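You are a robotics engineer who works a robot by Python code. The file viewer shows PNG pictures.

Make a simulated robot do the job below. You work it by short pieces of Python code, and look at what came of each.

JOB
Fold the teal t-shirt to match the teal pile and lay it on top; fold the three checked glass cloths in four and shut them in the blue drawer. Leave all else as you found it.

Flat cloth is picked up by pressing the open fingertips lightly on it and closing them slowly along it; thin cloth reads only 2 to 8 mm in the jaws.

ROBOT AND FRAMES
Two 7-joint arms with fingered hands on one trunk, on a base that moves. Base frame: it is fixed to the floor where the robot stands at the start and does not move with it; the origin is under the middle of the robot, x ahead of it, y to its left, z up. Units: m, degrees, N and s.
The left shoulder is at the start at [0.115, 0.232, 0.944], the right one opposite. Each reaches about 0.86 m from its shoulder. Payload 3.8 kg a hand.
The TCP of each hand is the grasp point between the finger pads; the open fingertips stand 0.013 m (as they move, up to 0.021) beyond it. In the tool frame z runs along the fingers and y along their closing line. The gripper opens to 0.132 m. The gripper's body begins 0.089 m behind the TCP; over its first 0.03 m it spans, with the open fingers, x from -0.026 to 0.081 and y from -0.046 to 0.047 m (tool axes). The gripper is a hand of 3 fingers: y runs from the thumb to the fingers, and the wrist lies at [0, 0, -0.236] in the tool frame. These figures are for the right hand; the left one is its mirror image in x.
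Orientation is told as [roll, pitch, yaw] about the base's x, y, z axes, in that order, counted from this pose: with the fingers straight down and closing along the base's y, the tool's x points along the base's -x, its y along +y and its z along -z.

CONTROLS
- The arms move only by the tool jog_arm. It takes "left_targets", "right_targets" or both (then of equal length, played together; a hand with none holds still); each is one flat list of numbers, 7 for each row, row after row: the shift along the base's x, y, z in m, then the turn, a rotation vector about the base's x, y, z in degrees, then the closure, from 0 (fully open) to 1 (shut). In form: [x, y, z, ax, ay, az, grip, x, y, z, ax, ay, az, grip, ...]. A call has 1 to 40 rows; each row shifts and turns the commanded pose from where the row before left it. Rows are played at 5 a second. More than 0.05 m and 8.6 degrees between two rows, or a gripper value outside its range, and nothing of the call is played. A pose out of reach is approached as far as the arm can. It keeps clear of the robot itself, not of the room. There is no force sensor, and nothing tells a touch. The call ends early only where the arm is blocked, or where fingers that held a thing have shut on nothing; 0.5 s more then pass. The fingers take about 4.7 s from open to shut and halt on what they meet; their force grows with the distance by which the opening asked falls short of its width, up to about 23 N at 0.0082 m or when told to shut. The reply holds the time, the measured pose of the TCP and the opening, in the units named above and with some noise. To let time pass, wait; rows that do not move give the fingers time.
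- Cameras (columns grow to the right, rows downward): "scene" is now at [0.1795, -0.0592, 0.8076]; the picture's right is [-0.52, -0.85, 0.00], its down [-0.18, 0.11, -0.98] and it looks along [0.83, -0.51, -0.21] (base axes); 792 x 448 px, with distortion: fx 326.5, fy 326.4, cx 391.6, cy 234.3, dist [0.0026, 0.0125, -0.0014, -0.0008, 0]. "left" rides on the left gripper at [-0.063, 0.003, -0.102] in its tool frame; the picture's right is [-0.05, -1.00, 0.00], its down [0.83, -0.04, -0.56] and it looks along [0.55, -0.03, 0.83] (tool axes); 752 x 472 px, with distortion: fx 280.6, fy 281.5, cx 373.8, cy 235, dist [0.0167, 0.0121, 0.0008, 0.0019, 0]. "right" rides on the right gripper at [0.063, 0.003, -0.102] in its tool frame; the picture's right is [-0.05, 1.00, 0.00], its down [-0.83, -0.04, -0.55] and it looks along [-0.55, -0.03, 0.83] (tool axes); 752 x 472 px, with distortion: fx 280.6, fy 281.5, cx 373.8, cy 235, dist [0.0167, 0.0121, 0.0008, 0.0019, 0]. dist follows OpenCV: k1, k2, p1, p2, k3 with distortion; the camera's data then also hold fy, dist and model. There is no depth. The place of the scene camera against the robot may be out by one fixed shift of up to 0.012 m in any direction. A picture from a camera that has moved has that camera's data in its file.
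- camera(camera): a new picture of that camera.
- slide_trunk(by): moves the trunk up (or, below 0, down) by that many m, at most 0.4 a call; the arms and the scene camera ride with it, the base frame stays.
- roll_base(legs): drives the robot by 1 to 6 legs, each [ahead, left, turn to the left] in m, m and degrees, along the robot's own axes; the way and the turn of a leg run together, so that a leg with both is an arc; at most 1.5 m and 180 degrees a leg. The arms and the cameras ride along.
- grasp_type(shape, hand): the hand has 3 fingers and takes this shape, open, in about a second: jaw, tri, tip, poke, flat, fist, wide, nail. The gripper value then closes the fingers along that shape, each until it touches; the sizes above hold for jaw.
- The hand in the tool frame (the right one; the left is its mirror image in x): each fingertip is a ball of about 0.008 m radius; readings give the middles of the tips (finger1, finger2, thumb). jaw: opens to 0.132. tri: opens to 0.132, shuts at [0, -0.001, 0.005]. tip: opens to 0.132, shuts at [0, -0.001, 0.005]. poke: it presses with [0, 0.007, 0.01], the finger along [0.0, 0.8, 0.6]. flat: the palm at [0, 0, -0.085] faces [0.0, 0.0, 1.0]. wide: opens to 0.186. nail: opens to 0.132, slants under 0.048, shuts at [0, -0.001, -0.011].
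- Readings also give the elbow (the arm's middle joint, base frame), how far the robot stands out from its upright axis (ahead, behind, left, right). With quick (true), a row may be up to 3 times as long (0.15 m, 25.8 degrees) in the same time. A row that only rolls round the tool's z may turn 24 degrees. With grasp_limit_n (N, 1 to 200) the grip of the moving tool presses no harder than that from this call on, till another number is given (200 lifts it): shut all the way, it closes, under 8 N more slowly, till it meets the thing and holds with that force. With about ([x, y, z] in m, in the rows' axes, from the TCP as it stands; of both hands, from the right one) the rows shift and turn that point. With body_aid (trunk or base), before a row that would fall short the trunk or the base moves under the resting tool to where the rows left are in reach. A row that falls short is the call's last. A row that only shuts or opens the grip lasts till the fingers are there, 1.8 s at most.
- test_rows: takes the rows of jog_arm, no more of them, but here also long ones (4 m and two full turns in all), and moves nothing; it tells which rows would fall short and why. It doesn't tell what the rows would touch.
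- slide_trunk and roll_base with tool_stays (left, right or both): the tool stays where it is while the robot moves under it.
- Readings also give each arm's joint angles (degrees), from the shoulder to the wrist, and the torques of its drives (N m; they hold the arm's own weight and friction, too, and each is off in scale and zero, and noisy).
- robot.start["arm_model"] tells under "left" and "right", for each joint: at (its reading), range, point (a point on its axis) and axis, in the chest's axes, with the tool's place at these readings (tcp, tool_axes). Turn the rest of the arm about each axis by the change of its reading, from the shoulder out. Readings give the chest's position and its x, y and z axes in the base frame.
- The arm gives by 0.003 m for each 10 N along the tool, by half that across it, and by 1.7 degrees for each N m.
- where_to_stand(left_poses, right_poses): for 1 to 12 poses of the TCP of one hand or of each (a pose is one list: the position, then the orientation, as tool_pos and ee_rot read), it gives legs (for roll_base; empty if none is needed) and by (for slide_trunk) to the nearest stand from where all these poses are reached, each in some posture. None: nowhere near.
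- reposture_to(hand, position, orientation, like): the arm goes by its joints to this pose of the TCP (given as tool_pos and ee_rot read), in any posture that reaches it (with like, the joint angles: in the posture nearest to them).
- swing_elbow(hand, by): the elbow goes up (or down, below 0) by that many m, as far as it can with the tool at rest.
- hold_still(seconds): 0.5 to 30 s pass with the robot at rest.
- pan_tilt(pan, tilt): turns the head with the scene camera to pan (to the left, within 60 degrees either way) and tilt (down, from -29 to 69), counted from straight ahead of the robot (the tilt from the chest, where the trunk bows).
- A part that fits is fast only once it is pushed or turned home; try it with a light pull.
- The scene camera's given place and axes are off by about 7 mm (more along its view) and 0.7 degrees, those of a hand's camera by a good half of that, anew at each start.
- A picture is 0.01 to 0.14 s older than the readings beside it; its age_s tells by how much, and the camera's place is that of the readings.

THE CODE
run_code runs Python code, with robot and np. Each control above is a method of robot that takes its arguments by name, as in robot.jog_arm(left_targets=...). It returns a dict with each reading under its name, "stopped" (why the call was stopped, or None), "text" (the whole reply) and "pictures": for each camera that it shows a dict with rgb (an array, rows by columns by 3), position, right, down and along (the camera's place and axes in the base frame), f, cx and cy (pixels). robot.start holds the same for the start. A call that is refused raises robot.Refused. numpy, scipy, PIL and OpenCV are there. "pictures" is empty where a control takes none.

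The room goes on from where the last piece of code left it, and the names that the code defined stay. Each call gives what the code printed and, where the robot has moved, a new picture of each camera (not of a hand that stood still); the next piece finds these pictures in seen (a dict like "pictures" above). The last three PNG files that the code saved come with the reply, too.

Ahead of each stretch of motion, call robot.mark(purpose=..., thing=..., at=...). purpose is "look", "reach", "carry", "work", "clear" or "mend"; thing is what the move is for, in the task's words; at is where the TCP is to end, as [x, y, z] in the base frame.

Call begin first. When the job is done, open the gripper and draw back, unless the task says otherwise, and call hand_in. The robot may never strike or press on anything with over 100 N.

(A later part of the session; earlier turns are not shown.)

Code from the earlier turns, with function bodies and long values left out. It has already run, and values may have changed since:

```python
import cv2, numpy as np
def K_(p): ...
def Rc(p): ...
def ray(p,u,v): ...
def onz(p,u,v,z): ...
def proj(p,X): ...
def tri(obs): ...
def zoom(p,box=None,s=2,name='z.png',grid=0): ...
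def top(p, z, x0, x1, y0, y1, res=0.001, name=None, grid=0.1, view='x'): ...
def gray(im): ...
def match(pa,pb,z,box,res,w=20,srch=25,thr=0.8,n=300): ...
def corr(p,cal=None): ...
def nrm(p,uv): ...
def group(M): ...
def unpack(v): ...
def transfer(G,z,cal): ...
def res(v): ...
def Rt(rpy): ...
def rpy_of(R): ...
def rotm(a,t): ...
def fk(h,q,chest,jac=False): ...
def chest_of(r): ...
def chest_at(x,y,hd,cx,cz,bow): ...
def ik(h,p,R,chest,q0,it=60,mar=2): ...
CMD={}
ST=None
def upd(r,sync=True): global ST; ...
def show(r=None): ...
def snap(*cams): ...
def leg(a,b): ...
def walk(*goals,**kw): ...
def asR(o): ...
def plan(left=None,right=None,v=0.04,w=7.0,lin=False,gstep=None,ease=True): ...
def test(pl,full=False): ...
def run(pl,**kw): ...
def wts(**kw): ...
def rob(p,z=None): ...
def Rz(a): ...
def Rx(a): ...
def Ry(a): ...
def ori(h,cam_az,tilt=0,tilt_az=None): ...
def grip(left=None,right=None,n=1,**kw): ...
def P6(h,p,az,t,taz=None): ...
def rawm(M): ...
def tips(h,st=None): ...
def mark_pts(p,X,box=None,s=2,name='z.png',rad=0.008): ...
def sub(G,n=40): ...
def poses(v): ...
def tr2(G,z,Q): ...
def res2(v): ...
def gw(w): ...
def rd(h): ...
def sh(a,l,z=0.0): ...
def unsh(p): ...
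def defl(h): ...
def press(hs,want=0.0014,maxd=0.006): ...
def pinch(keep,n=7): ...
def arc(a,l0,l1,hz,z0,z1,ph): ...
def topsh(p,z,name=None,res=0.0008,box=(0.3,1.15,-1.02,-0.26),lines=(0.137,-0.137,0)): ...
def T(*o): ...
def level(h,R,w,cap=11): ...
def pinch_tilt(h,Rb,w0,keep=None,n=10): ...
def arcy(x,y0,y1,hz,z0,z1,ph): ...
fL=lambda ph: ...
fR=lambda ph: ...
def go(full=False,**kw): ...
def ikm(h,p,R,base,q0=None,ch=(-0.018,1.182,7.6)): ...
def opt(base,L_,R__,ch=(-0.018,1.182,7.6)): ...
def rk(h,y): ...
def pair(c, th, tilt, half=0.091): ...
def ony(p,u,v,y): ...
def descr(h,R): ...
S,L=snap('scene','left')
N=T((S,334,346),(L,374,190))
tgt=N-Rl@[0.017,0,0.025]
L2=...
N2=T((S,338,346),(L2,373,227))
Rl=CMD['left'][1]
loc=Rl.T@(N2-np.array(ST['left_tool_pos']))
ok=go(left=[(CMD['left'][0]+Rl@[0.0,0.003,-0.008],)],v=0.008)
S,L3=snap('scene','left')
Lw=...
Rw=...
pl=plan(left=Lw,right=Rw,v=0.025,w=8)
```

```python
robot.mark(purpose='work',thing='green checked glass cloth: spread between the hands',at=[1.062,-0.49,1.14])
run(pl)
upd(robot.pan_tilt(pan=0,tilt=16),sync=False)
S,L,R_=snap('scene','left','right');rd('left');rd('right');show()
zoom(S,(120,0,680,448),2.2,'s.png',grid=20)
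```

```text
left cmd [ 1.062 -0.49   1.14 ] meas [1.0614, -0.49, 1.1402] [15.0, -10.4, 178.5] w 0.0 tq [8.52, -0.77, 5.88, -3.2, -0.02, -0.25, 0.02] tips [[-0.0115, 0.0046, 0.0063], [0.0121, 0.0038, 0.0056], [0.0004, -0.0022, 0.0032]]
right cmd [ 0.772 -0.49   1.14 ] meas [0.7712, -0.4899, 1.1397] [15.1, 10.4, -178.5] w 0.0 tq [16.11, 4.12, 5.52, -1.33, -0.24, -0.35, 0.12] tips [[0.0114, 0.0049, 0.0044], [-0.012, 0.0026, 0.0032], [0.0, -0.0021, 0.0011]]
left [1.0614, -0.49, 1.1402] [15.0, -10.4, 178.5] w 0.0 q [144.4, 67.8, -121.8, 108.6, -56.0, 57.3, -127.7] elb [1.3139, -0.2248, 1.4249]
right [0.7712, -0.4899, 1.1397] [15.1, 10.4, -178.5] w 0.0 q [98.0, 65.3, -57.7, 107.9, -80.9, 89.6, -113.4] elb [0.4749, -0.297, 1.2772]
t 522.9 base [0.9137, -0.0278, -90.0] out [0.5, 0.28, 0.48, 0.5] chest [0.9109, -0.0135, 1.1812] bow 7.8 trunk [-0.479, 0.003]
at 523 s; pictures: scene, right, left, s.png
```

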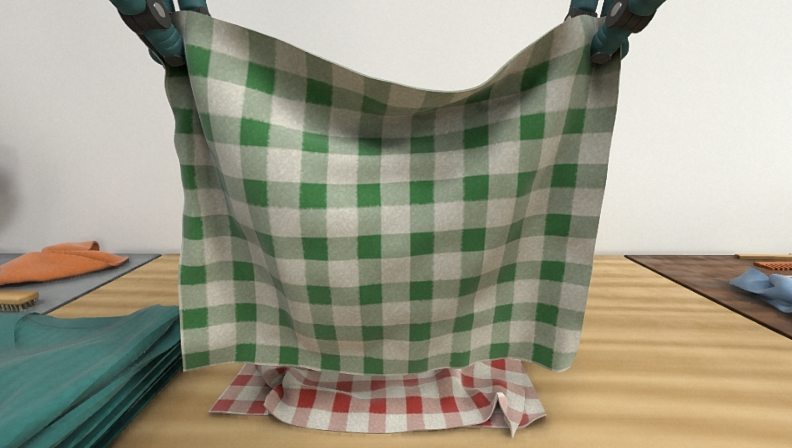

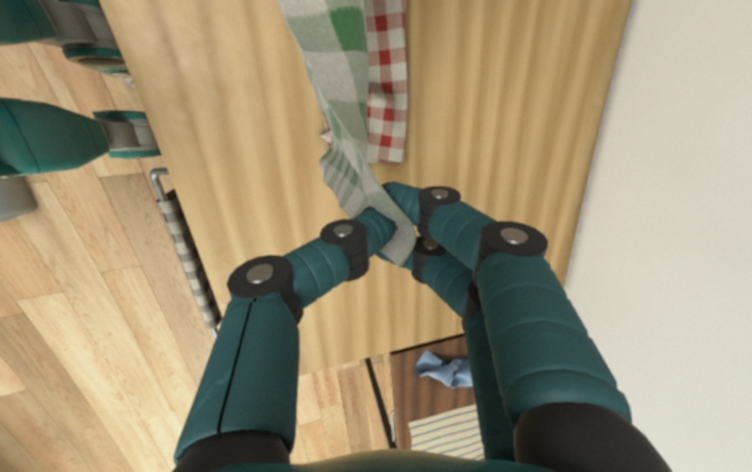

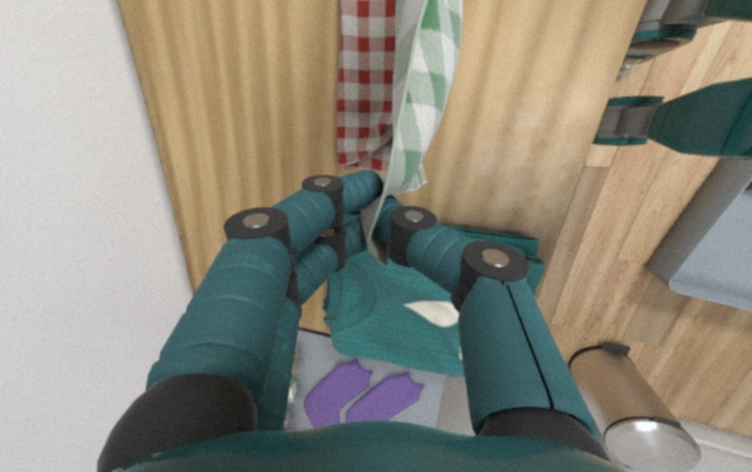

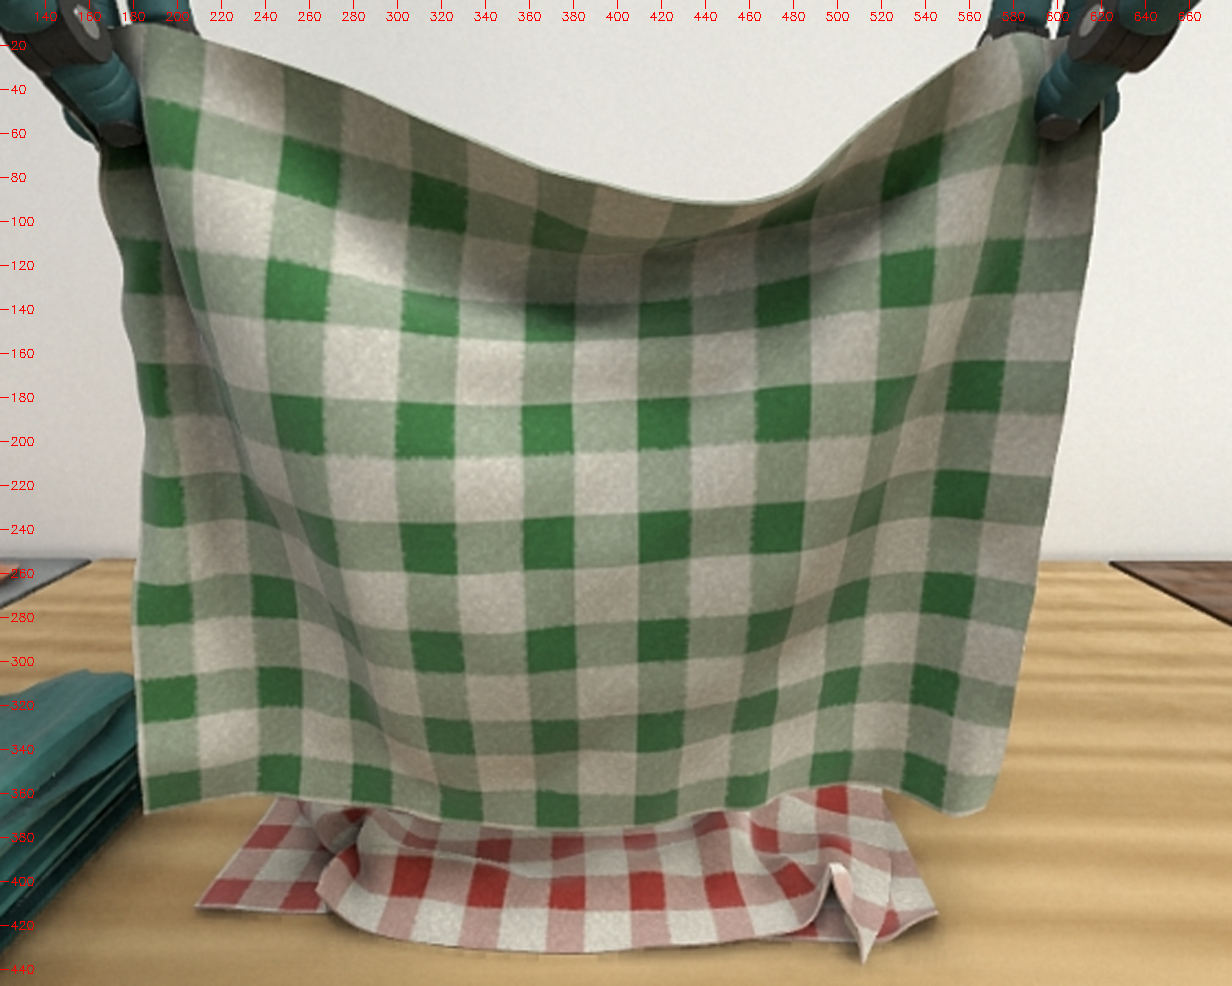

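```python
robot.mark(purpose='work',thing='green checked glass cloth: lay and fold in half',at=[1.073,-0.353,0.82])
walk((0.914,0.062,-90))
def two(y,z,t,half=0.154,xc=0.918,side=6):
    # both hands on the top edge, cameras inward; t: lean to the wall; side: lean inward
    Rl=Rz(-90)@Ry(-t)@Rz(90)@ori('left',180,side);Rr=Rz(-90)@Ry(-t)@Rz(90)@ori('right',0,side)
    return ((xc+half,y,z),Rl),((xc-half,y,z),Rr)
W=[two(-0.335,1.10,12),two(-0.315,1.07,10),two(-0.332,1.046,8),two(-0.40,0.997,4),two(-0.475,0.935,2)]
ok=go(full=True,left=[w[0] for w in W],right=[w[1] for w in W],v=[0.022,0.015,0.015,0.018,0.018],w=6)
if ok:
    upd(robot.pan_tilt(pan=0,tilt=36),sync=False)
    S,L,R_=snap('scene','left','right');rd('left');rd('right')
    box=(0.70,1.18,-0.56,-0.26)
    top(S,0.803,*box,0.0005,'s.png',view='y',grid=0.05)
```

```text
19 rows; every row is in reach
left fingertips at the last pose, as now bent (base frame): [[1.058, -0.479, 0.93], [1.082, -0.477, 0.929], [1.071, -0.471, 0.932]]
right fingertips at the last pose, as now bent (base frame): [[0.776, -0.479, 0.933], [0.752, -0.477, 0.932], [0.764, -0.472, 0.935]]
left cmd [ 1.072 -0.475  0.935] meas [1.0711, -0.4746, 0.935] [2.2, -6.0, 179.9] w 0.0 tq [12.41, 3.91, 6.0, -1.92, 0.1, -0.04, 0.03] tips [[-0.0115, 0.0046, 0.0063], [0.0121, 0.0038, 0.0056], [0.0004, -0.0022, 0.0032]]
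right cmd [ 0.764 -0.475  0.935] meas [0.764, -0.4738, 0.9356] [1.9, 6.3, -179.6] w 0.0 tq [19.69, 5.14, 5.48, 0.56, -0.09, -0.1, 0.09] tips [[0.0114, 0.0049, 0.0044], [-0.0113, 0.0024, 0.0017], [0.0, -0.0021, 0.0011]]
at 532 s; pictures: scene, right, left, s.png
```

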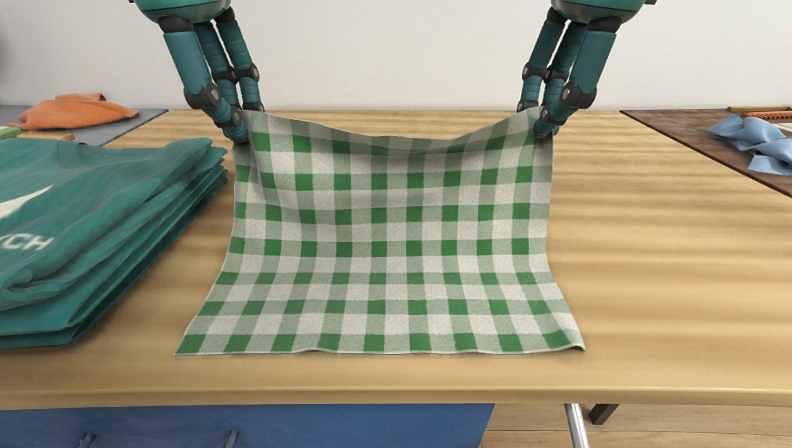

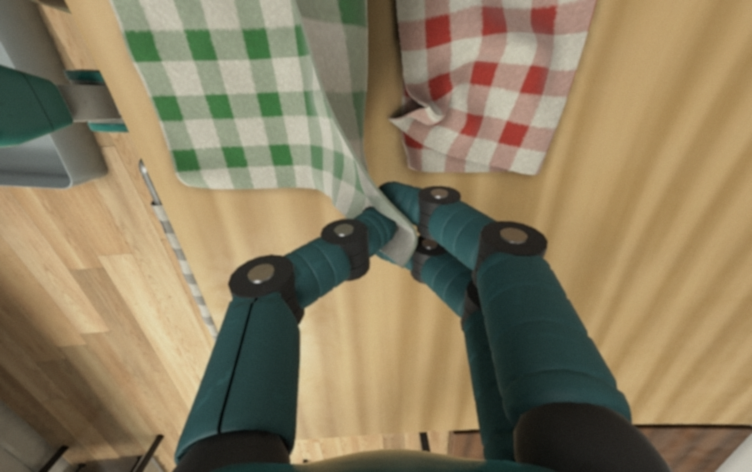

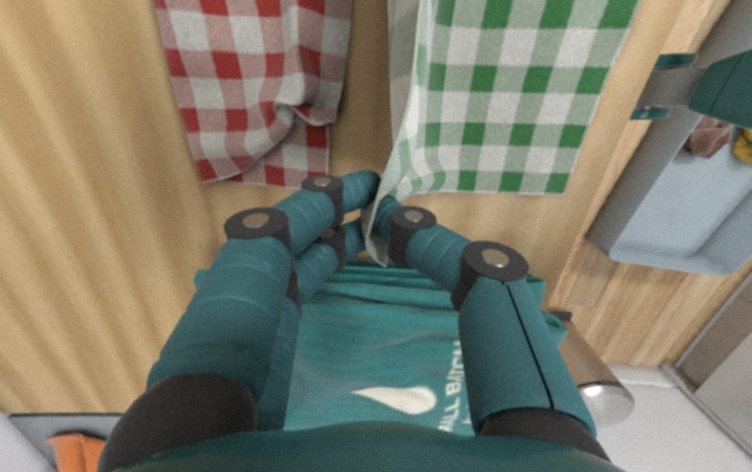

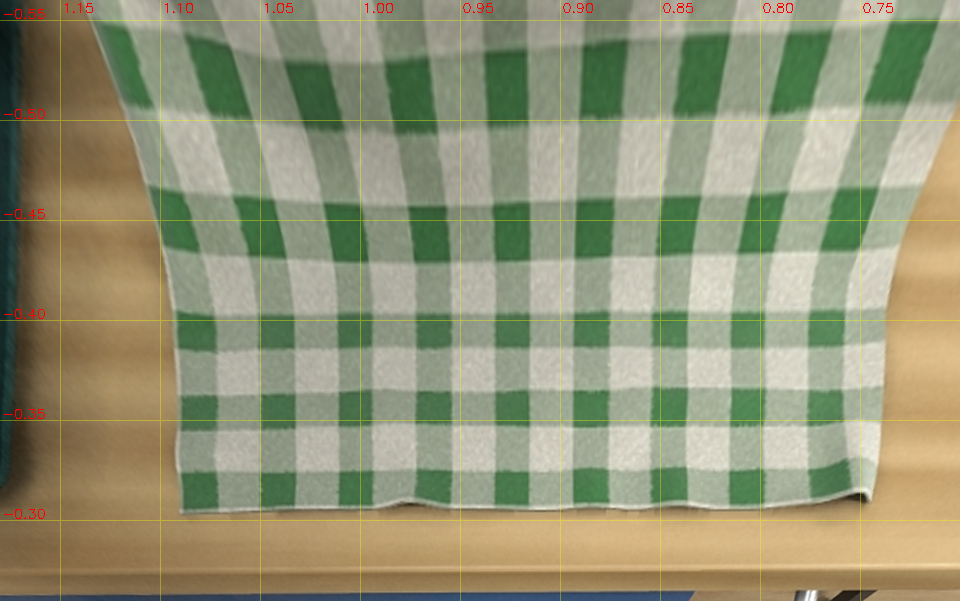

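```python
import inspect
ps=snap('scene','left','right')
print(type(ps))
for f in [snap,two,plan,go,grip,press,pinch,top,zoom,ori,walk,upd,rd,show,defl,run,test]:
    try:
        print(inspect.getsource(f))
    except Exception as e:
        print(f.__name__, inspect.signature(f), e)
```

```text
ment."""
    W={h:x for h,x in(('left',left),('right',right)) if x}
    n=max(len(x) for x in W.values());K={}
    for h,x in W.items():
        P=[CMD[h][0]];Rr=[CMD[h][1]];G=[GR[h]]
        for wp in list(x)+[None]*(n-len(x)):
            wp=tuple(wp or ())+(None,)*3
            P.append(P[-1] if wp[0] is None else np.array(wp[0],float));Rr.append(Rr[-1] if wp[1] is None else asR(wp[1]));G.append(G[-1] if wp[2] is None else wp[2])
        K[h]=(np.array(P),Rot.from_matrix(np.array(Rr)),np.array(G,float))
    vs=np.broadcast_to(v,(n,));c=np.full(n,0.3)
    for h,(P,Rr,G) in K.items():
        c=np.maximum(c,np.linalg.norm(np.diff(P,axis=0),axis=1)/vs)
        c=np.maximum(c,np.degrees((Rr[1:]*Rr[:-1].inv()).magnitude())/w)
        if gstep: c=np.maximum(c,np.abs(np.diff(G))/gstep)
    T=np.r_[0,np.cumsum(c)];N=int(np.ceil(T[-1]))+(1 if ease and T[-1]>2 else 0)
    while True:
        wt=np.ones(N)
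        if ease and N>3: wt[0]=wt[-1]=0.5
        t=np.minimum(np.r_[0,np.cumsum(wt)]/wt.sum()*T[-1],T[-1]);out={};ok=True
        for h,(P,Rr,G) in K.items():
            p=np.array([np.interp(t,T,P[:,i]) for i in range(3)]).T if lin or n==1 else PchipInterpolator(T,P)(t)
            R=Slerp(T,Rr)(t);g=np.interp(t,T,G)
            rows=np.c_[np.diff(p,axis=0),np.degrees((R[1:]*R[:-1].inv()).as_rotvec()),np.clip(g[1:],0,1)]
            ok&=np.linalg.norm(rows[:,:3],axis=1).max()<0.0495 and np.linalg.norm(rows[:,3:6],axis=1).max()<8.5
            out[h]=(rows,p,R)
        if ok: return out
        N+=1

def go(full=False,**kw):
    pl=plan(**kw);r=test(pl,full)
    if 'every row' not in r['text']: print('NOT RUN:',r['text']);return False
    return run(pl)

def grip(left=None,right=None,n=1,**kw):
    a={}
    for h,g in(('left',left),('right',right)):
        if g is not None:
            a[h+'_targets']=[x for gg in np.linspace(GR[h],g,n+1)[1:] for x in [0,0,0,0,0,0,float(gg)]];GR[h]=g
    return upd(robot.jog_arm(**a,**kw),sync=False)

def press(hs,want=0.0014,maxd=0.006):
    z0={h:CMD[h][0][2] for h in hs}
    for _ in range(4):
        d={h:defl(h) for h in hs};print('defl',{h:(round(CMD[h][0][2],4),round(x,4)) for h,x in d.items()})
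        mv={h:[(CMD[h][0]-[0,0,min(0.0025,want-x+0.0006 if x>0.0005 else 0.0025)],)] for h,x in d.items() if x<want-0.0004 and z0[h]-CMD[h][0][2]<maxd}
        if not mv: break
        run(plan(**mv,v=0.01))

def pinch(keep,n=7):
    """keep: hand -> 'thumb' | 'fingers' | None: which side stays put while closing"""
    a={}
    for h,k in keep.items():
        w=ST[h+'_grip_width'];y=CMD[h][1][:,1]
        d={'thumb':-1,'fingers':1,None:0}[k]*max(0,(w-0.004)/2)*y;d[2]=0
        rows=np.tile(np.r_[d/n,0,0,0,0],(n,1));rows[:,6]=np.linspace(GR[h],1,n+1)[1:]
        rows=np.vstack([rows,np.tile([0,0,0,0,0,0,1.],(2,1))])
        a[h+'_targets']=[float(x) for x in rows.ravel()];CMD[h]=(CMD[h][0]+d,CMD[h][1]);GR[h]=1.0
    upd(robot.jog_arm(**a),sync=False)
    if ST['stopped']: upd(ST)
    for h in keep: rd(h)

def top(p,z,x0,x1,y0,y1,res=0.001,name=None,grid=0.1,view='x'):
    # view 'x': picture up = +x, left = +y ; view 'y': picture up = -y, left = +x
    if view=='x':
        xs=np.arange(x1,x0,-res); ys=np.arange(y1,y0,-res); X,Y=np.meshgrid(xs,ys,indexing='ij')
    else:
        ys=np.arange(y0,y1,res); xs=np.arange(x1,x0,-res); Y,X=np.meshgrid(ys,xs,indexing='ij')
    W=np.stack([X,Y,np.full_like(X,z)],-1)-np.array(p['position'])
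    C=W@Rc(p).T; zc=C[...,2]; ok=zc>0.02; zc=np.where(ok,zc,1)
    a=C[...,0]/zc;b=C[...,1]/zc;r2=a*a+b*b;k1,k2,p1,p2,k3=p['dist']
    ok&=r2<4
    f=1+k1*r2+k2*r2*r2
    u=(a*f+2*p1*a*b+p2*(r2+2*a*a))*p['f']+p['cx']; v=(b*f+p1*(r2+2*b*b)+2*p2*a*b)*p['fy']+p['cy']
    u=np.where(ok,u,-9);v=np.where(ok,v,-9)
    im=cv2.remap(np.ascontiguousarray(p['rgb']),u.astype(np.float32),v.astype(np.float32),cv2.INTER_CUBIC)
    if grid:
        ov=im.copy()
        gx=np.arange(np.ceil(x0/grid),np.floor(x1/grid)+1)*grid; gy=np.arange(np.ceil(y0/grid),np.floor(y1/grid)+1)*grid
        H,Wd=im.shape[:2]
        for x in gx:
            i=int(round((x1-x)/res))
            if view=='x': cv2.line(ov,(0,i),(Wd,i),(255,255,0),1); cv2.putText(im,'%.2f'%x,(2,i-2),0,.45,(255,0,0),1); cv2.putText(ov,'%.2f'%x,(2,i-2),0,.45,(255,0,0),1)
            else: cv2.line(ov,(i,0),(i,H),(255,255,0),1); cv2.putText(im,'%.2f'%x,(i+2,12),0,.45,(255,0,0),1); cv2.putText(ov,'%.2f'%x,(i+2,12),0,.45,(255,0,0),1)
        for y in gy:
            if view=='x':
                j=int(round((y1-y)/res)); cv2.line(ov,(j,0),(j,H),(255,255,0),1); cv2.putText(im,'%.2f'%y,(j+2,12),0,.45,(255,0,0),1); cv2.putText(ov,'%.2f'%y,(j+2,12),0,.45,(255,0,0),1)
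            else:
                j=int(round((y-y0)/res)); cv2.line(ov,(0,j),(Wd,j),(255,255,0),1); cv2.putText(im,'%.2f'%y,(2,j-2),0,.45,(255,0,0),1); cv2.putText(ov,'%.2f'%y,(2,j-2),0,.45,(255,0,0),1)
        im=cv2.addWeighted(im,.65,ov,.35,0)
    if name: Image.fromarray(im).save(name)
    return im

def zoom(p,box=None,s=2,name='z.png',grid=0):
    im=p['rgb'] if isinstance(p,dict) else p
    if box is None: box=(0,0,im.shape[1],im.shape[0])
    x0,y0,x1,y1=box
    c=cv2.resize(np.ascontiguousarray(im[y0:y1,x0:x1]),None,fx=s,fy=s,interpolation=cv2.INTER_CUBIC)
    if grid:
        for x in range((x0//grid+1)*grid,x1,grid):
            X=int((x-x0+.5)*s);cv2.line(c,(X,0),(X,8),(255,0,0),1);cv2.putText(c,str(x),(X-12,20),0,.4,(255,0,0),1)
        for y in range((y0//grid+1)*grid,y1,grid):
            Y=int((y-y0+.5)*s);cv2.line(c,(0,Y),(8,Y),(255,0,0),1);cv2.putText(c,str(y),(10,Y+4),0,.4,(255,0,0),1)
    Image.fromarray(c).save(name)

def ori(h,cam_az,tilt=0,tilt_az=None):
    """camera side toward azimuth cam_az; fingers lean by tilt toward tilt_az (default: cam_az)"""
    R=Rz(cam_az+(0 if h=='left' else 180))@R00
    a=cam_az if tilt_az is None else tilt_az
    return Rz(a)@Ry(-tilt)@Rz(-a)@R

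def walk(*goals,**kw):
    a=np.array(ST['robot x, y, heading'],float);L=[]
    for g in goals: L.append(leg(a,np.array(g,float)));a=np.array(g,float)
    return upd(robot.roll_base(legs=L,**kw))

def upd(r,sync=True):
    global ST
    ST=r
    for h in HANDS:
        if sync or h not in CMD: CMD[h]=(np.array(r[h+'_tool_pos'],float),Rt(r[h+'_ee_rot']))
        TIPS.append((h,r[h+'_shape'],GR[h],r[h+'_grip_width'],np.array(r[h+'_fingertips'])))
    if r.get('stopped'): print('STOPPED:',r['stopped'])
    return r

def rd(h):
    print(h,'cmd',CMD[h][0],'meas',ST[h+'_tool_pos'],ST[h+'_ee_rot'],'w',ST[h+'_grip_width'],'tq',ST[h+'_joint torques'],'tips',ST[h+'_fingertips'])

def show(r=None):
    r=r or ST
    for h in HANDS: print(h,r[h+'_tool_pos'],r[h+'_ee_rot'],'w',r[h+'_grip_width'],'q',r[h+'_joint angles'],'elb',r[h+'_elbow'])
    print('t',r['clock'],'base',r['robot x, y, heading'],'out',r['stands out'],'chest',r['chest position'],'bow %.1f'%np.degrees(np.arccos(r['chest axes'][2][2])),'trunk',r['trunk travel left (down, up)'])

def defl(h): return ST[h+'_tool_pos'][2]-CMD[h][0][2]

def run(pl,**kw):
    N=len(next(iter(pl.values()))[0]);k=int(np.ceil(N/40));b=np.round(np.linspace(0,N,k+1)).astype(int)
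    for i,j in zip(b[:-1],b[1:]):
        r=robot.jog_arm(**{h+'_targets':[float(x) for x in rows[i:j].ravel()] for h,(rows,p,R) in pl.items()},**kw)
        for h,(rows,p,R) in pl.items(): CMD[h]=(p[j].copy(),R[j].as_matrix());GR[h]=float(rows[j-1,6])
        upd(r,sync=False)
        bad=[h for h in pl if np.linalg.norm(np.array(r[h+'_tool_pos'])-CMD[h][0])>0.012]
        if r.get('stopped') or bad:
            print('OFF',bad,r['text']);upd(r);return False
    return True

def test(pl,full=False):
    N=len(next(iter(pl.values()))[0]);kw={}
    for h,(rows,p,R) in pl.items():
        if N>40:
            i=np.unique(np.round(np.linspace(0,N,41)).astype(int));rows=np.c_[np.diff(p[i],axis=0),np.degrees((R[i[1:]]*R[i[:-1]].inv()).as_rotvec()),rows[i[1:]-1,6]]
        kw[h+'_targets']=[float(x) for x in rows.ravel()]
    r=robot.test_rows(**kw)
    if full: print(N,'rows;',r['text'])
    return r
at 532 s; pictures: none, as the robot has not moved
```

```python
show()
S,Lp,Rp=ps
zoom(S,None,1.6,'s.png');zoom(Lp,None,1.4,'l.png');zoom(Rp,None,1.4,'r.png')
```

```text
(left=None, right=None, v=0.04, w=7.0, lin=False, gstep=None, ease=True)
left [1.0711, -0.4746, 0.935] [2.2, -6.0, 179.9] w 0.0 q [112.9, 49.5, -117.6, 83.6, -57.9, 55.0, -138.6] elb [1.26, -0.253, 1.3032]
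right [0.764, -0.4738, 0.9356] [1.9, 6.3, -179.6] w 0.0 q [84.2, 49.0, -69.3, 82.6, -89.7, 82.6, -130.1] elb [0.528, -0.254, 1.1789]
t 531.5 base [0.9084, 0.06, -90.2] out [0.59, 0.28, 0.43, 0.45] chest [0.9123, 0.0758, 1.1811] bow 7.9 trunk [-0.479, 0.003]
at 532 s; pictures: s.png, l.png, r.png
```

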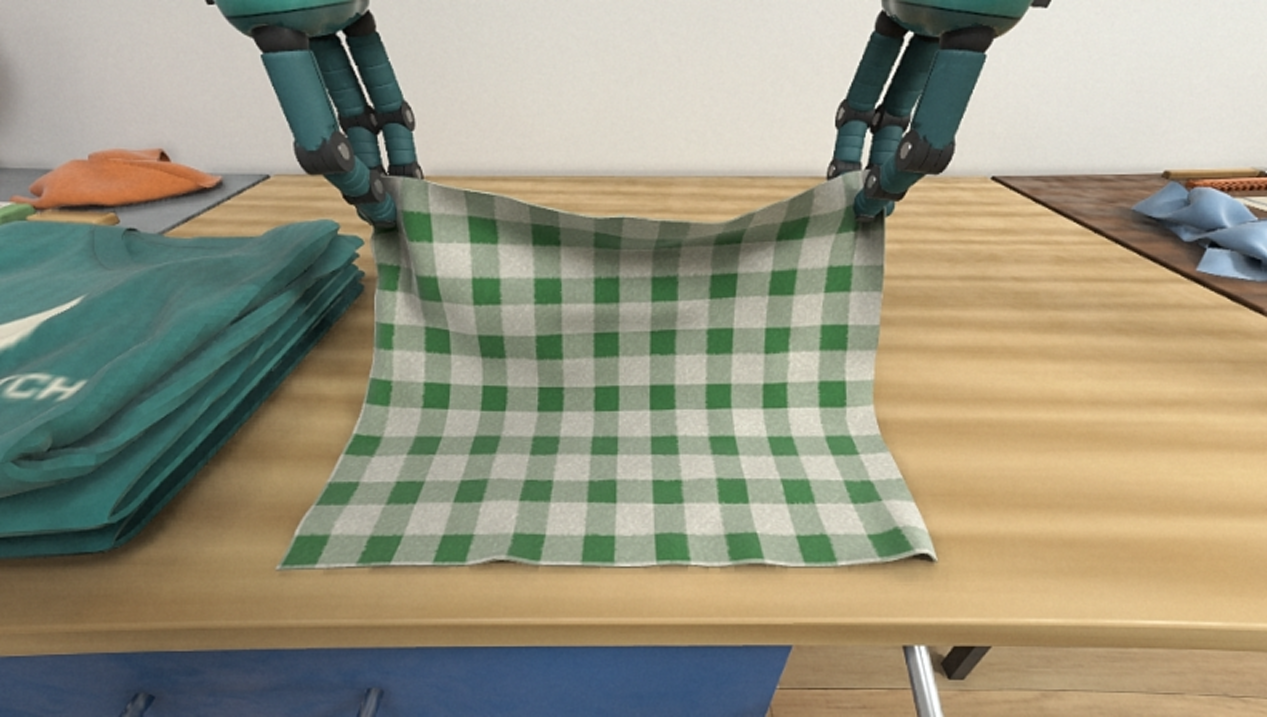

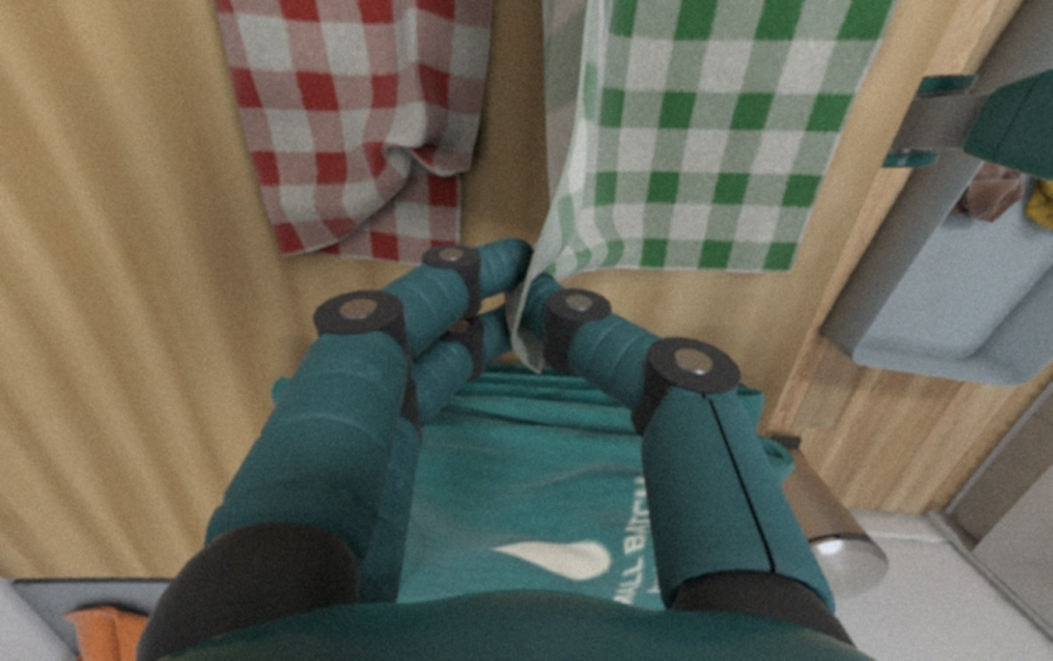

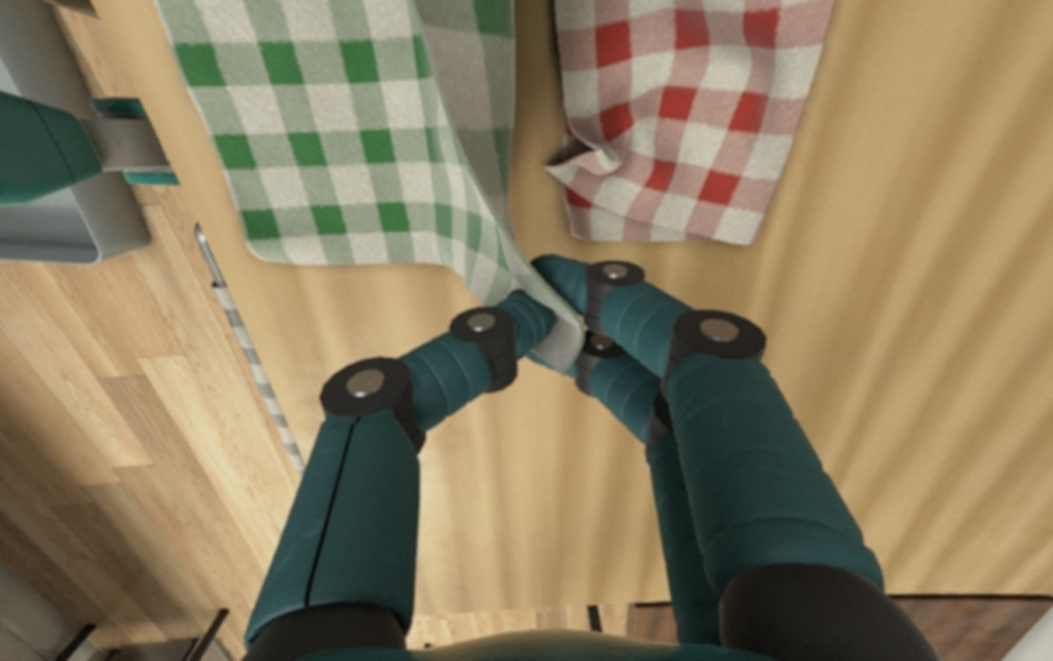

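```python
robot.mark(purpose='work',thing='green checked glass cloth',at=[1.072,-0.325,0.825])
W=[two(-0.42,0.918,10),two(-0.365,0.885,20),two(-0.335,0.848,28),two(-0.326,0.83,31)]
ok=go(left=[w[0] for w in W],right=[w[1] for w in W],v=0.025,full=True)
show()
S,Lp,Rp=snap('scene','left','right')
zoom(S,None,1.6,'s.png');zoom(Lp,None,1.4,'l.png');zoom(Rp,None,1.4,'r.png')
```

```text
9 rows; every row is in reach
left fingertips at the last pose, as now bent (base frame): [[1.058, -0.332, 0.829], [1.082, -0.331, 0.826], [1.071, -0.324, 0.826]]
right fingertips at the last pose, as now bent (base frame): [[0.776, -0.33, 0.831], [0.752, -0.328, 0.828], [0.764, -0.323, 0.829]]
left [1.0714, -0.3255, 0.8302] [31.1, -5.0, 176.7] w 0.0 q [96.0, 56.6, -121.4, 135.0, -156.6, 60.3, -55.3] elb [1.321, -0.2409, 1.2261]
right [0.7645, -0.3251, 0.8311] [31.0, 5.3, -177.1] w 0.0 q [61.6, 59.7, -80.7, 134.7, -151.7, 75.5, -84.1] elb [0.4491, -0.1807, 1.1]
t 533.9 base [0.9084, 0.06, -90.2] out [0.42, 0.28, 0.49, 0.53] chest [0.9123, 0.0756, 1.181] bow 7.9 trunk [-0.479, 0.003]
at 534 s; pictures: scene, right, left, s.png, l.png, r.png
```

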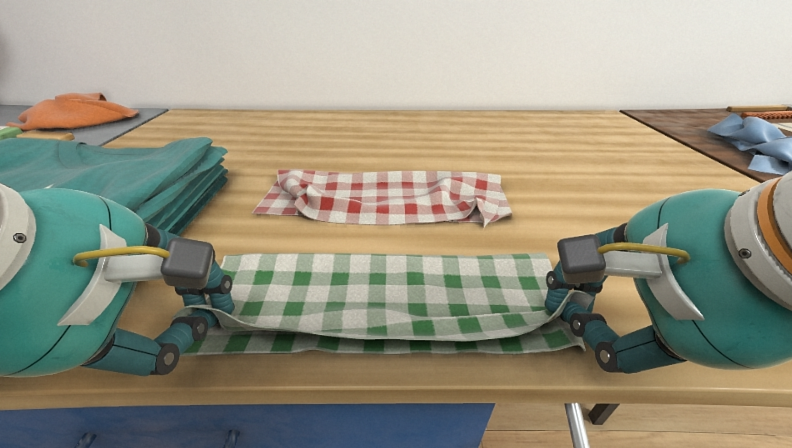

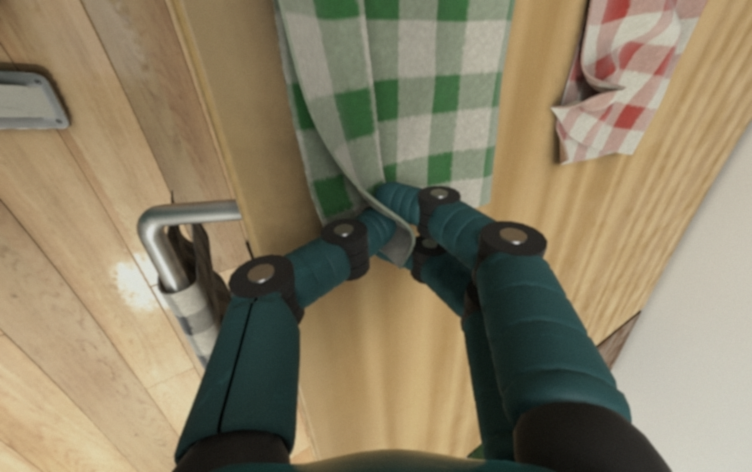

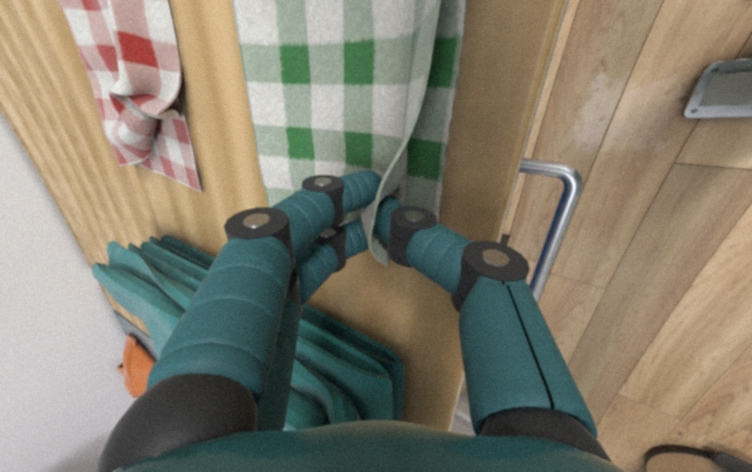

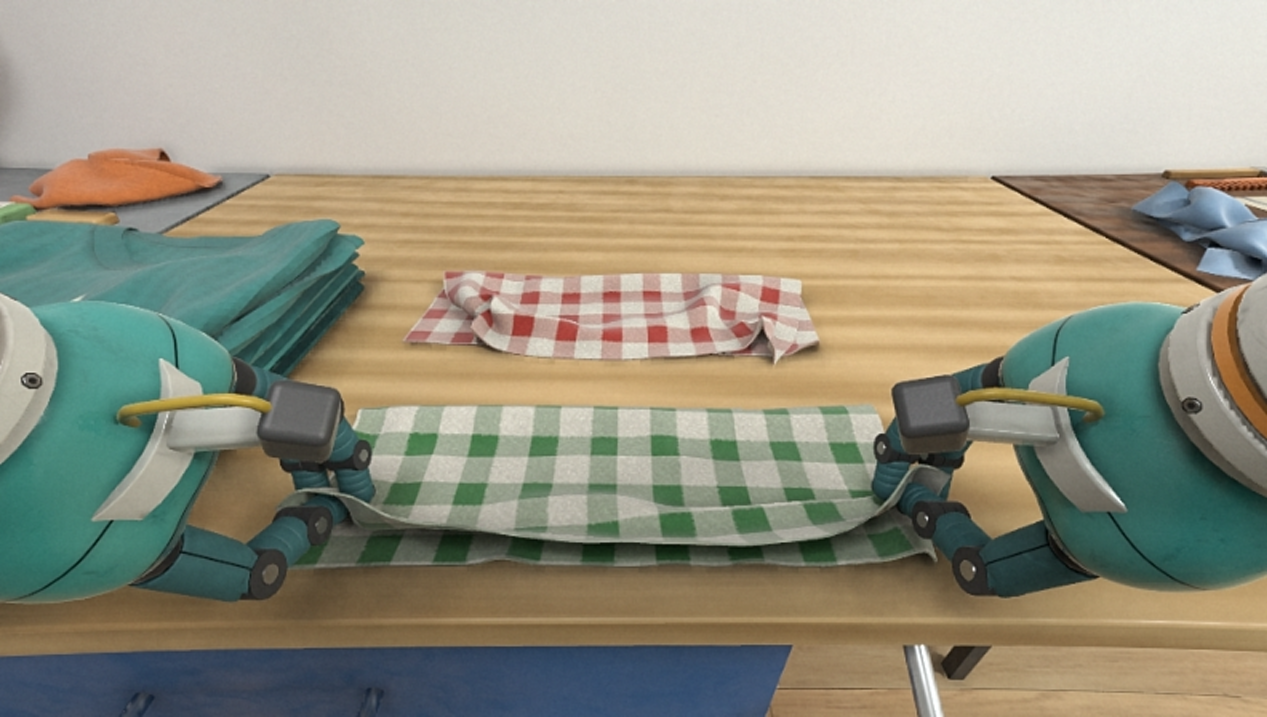

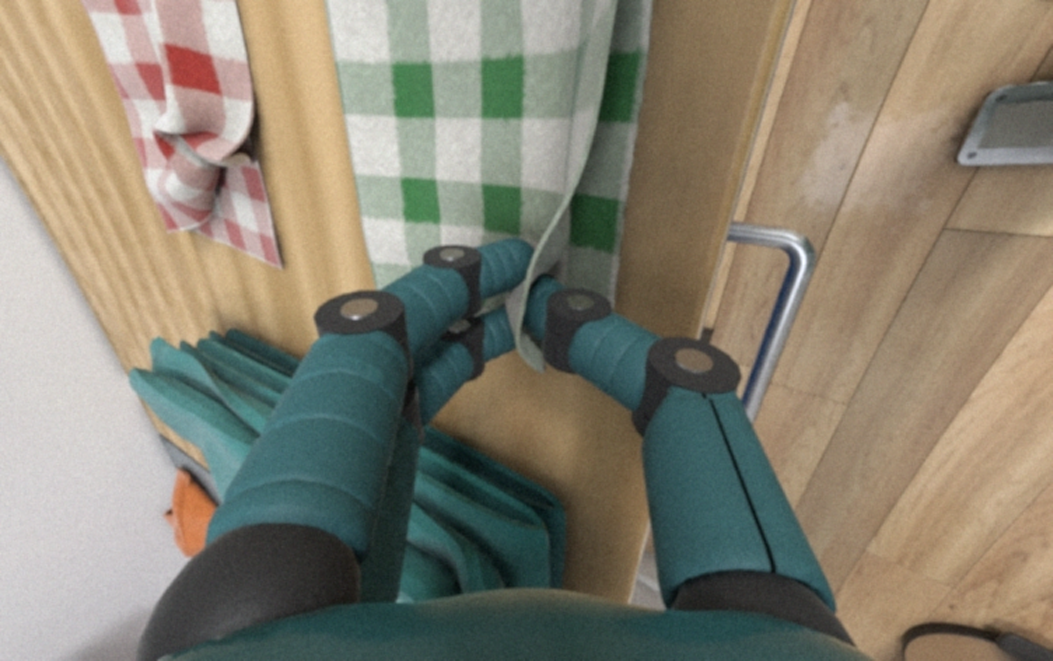

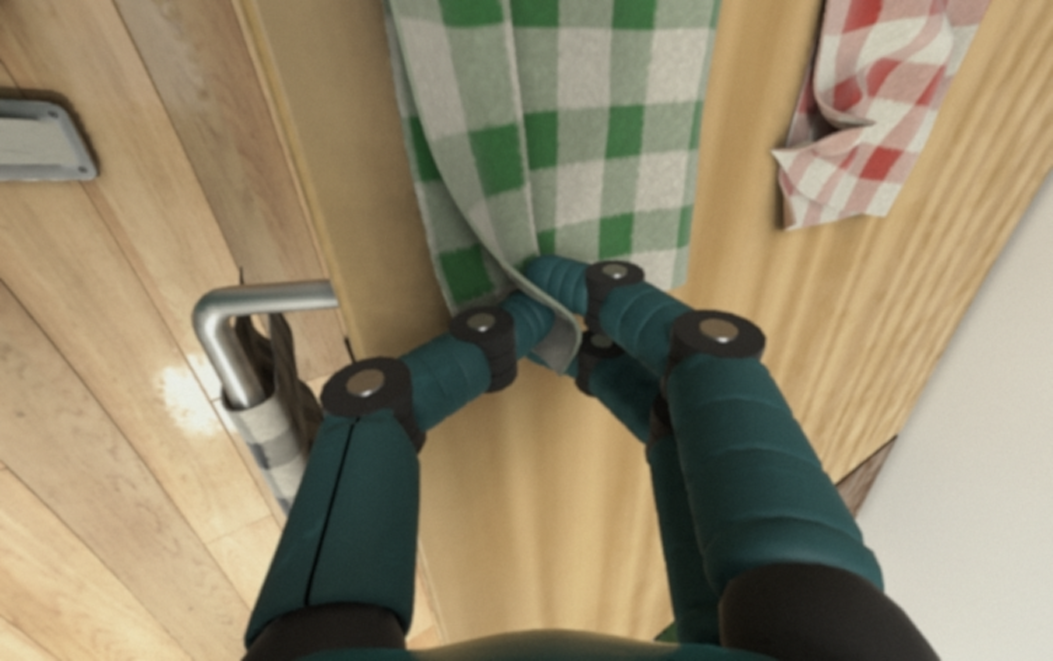

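```python
top(S,0.806,0.70,1.14,-0.50,-0.26,0.0005,'t.png',0.05,'y')
print(tips('left'),tips('right'))
```

```text
[[ 1.058  -0.3312  0.8278]
 [ 1.0828 -0.3323  0.8263]
 [ 1.071  -0.3253  0.8246]] [[ 0.7763 -0.331   0.8309]
 [ 0.7534 -0.3286  0.8298]
 [ 0.7646 -0.3239  0.8291]]
at 534 s; pictures: t.png
```

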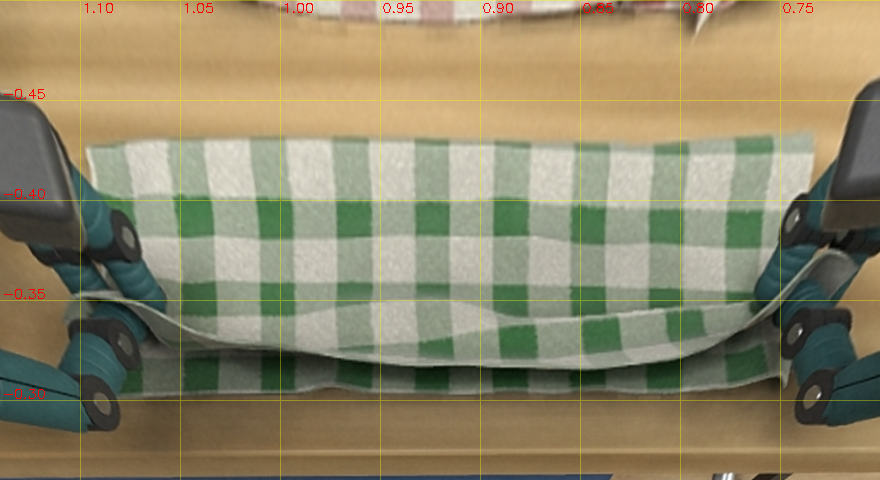

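```python
W=[two(-0.314,0.823,35,half=0.157)]
ok=go(left=[w[0] for w in W],right=[w[1] for w in W],v=0.01)
robot.mark(purpose='clear',thing='green checked glass cloth',at=[1.10,-0.28,0.88])
g=gw(0.03)
W=[two(-0.319,0.830,35,half=0.157)]
ok=go(left=[w[0]+(g,) for w in W],right=[w[1]+(g,) for w in W],v=0.01,gstep=0.05)
show()
S,Lp,Rp=snap('scene','left','right')
zoom(S,None,1.6,'s.png')
```

```text
left [1.074, -0.3188, 0.8298] [35.1, -4.7, 176.4] w 0.0286 q [80.6, 60.8, -107.8, 137.5, -162.0, 69.6, -64.2] elb [1.3569, -0.2152, 1.1711]
right [0.7611, -0.3181, 0.8305] [35.1, 5.1, -176.7] w 0.0285 q [58.8, 59.8, -82.2, 137.0, -159.9, 77.2, -81.9] elb [0.4452, -0.1709, 1.0909]
t 537.1 base [0.9084, 0.06, -90.2] out [0.42, 0.28, 0.52, 0.53] chest [0.9121, 0.0762, 1.1817] bow 7.7 trunk [-0.479, 0.003]
at 537 s; pictures: scene, right, left, s.png
```

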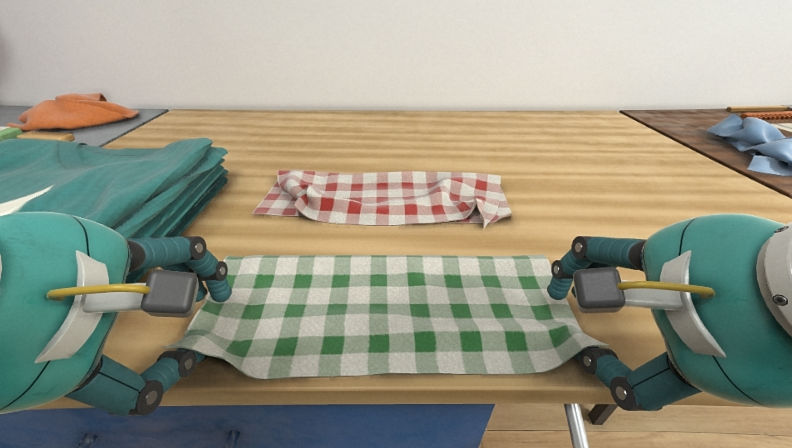

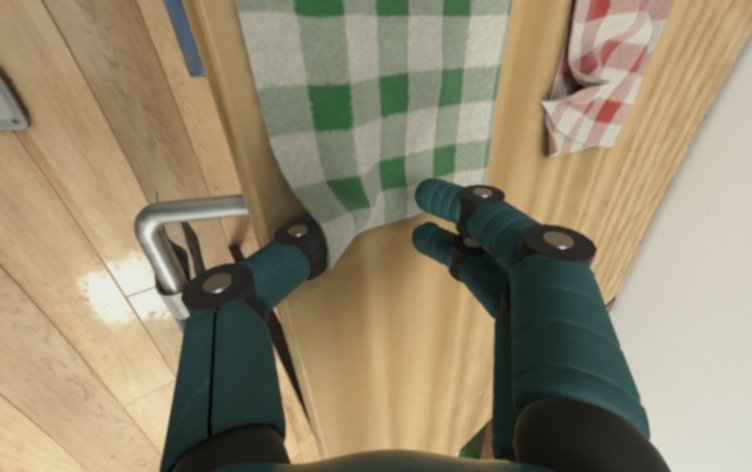

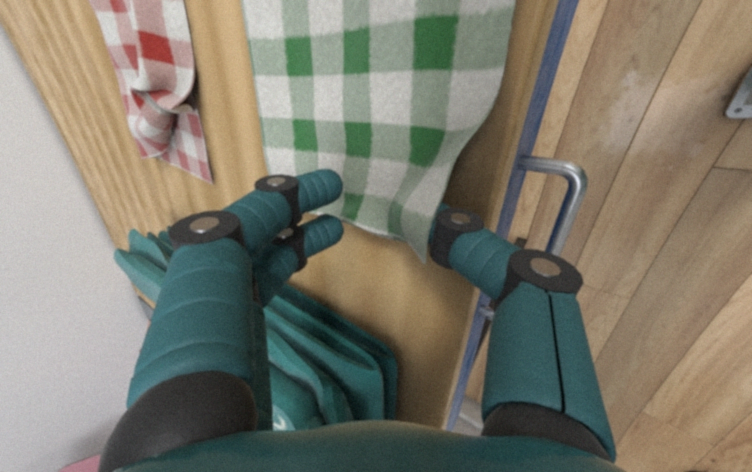

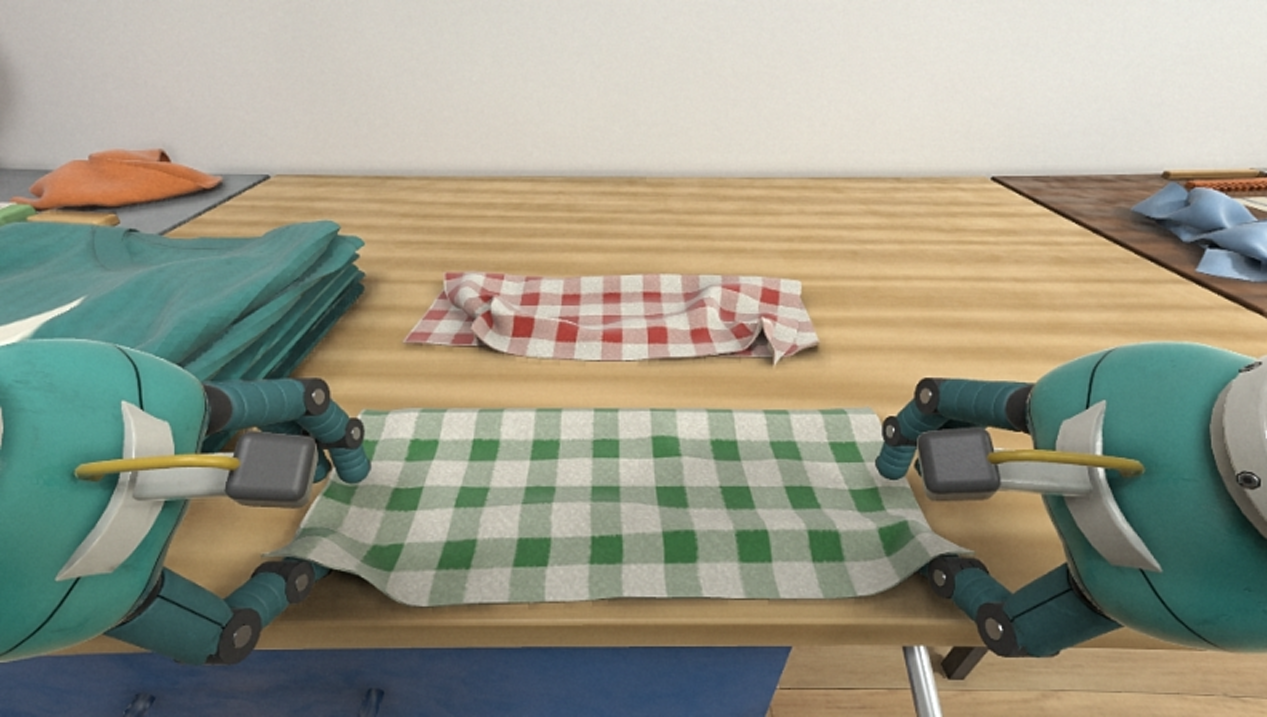

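```python
W=[two(-0.298,0.830,35,half=0.175),two(-0.275,0.845,35,half=0.19),two(-0.265,0.90,30,half=0.20,side=15)]
ok=go(left=[w[0] for w in W],right=[w[1] for w in W],v=[0.012,0.02,0.03],full=True)
show()
S,Lp,Rp=snap('scene','left','right')
top(S,0.806,0.70,1.14,-0.50,-0.26,0.0005,'t.png',0.05,'y')
```

```text
7 rows; left hand would fall short: row 4, 5, 6, 7 (row 4: joint 4, 5 at its end (1 is at the shoulder); short by 0.009 m and 0.0 degrees; the last pose is in reach with the trunk moved by -0.3 m; with body_aid the robot looks for a place from which the rows are in reach)
right hand would fall short: row 4, 5, 6 (row 4: joint 4, 5 at its end (1 is at the shoulder); short by 0.008 m and 0.0 degrees; the last pose is in reach with the trunk moved by -0.3 m; with body_aid the robot looks for a place from which the rows are in reach)
left fingertips at the last pose, as now bent (base frame): [[1.104, -0.285, 0.91], [1.127, -0.288, 0.905], [1.116, -0.245, 0.885]]
right fingertips at the last pose, as now bent (base frame): [[0.731, -0.285, 0.91], [0.708, -0.287, 0.904], [0.719, -0.244, 0.886]]
NOT RUN: left hand would fall short: row 4, 5, 6, 7 (row 4: joint 4, 5 at its end (1 is at the shoulder); short by 0.009 m and 0.0 degrees; the last pose is in reach with the trunk moved by -0.3 m; with body_aid the robot looks for a place from which the rows are in reach)
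right hand would fall short: row 4, 5, 6 (row 4: joint 4, 5 at its end (1 is at the shoulder); short by 0.008 m and 0.0 degrees; the last pose is in reach with the trunk moved by -0.3 m; with body_aid the robot looks for a place from which the rows are in reach)
left fingertips at the last pose, as now bent (base frame): [[1.104, -0.285, 0.91], [1.127, -0.288, 0.905], [1.116, -0.245, 0.885]]
right fingertips at the last pose, as now bent (base frame): [[0.731, -0.285, 0.91], [0.708, -0.287, 0.904], [0.719, -0.244, 0.886]]
left [1.074, -0.3188, 0.8298] [35.1, -4.7, 176.4] w 0.0286 q [80.6, 60.8, -107.8, 137.5, -162.0, 69.6, -64.2] elb [1.3569, -0.2152, 1.1711]
right [0.7611, -0.3181, 0.8305] [35.1, 5.1, -176.7] w 0.0285 q [58.8, 59.8, -82.2, 137.0, -159.9, 77.2, -81.9] elb [0.4452, -0.1709, 1.0909]
t 537.1 base [0.9084, 0.06, -90.2] out [0.42, 0.28, 0.52, 0.53] chest [0.9121, 0.0762, 1.1817] bow 7.7 trunk [-0.479, 0.003]
at 537 s; pictures: scene, t.png
```

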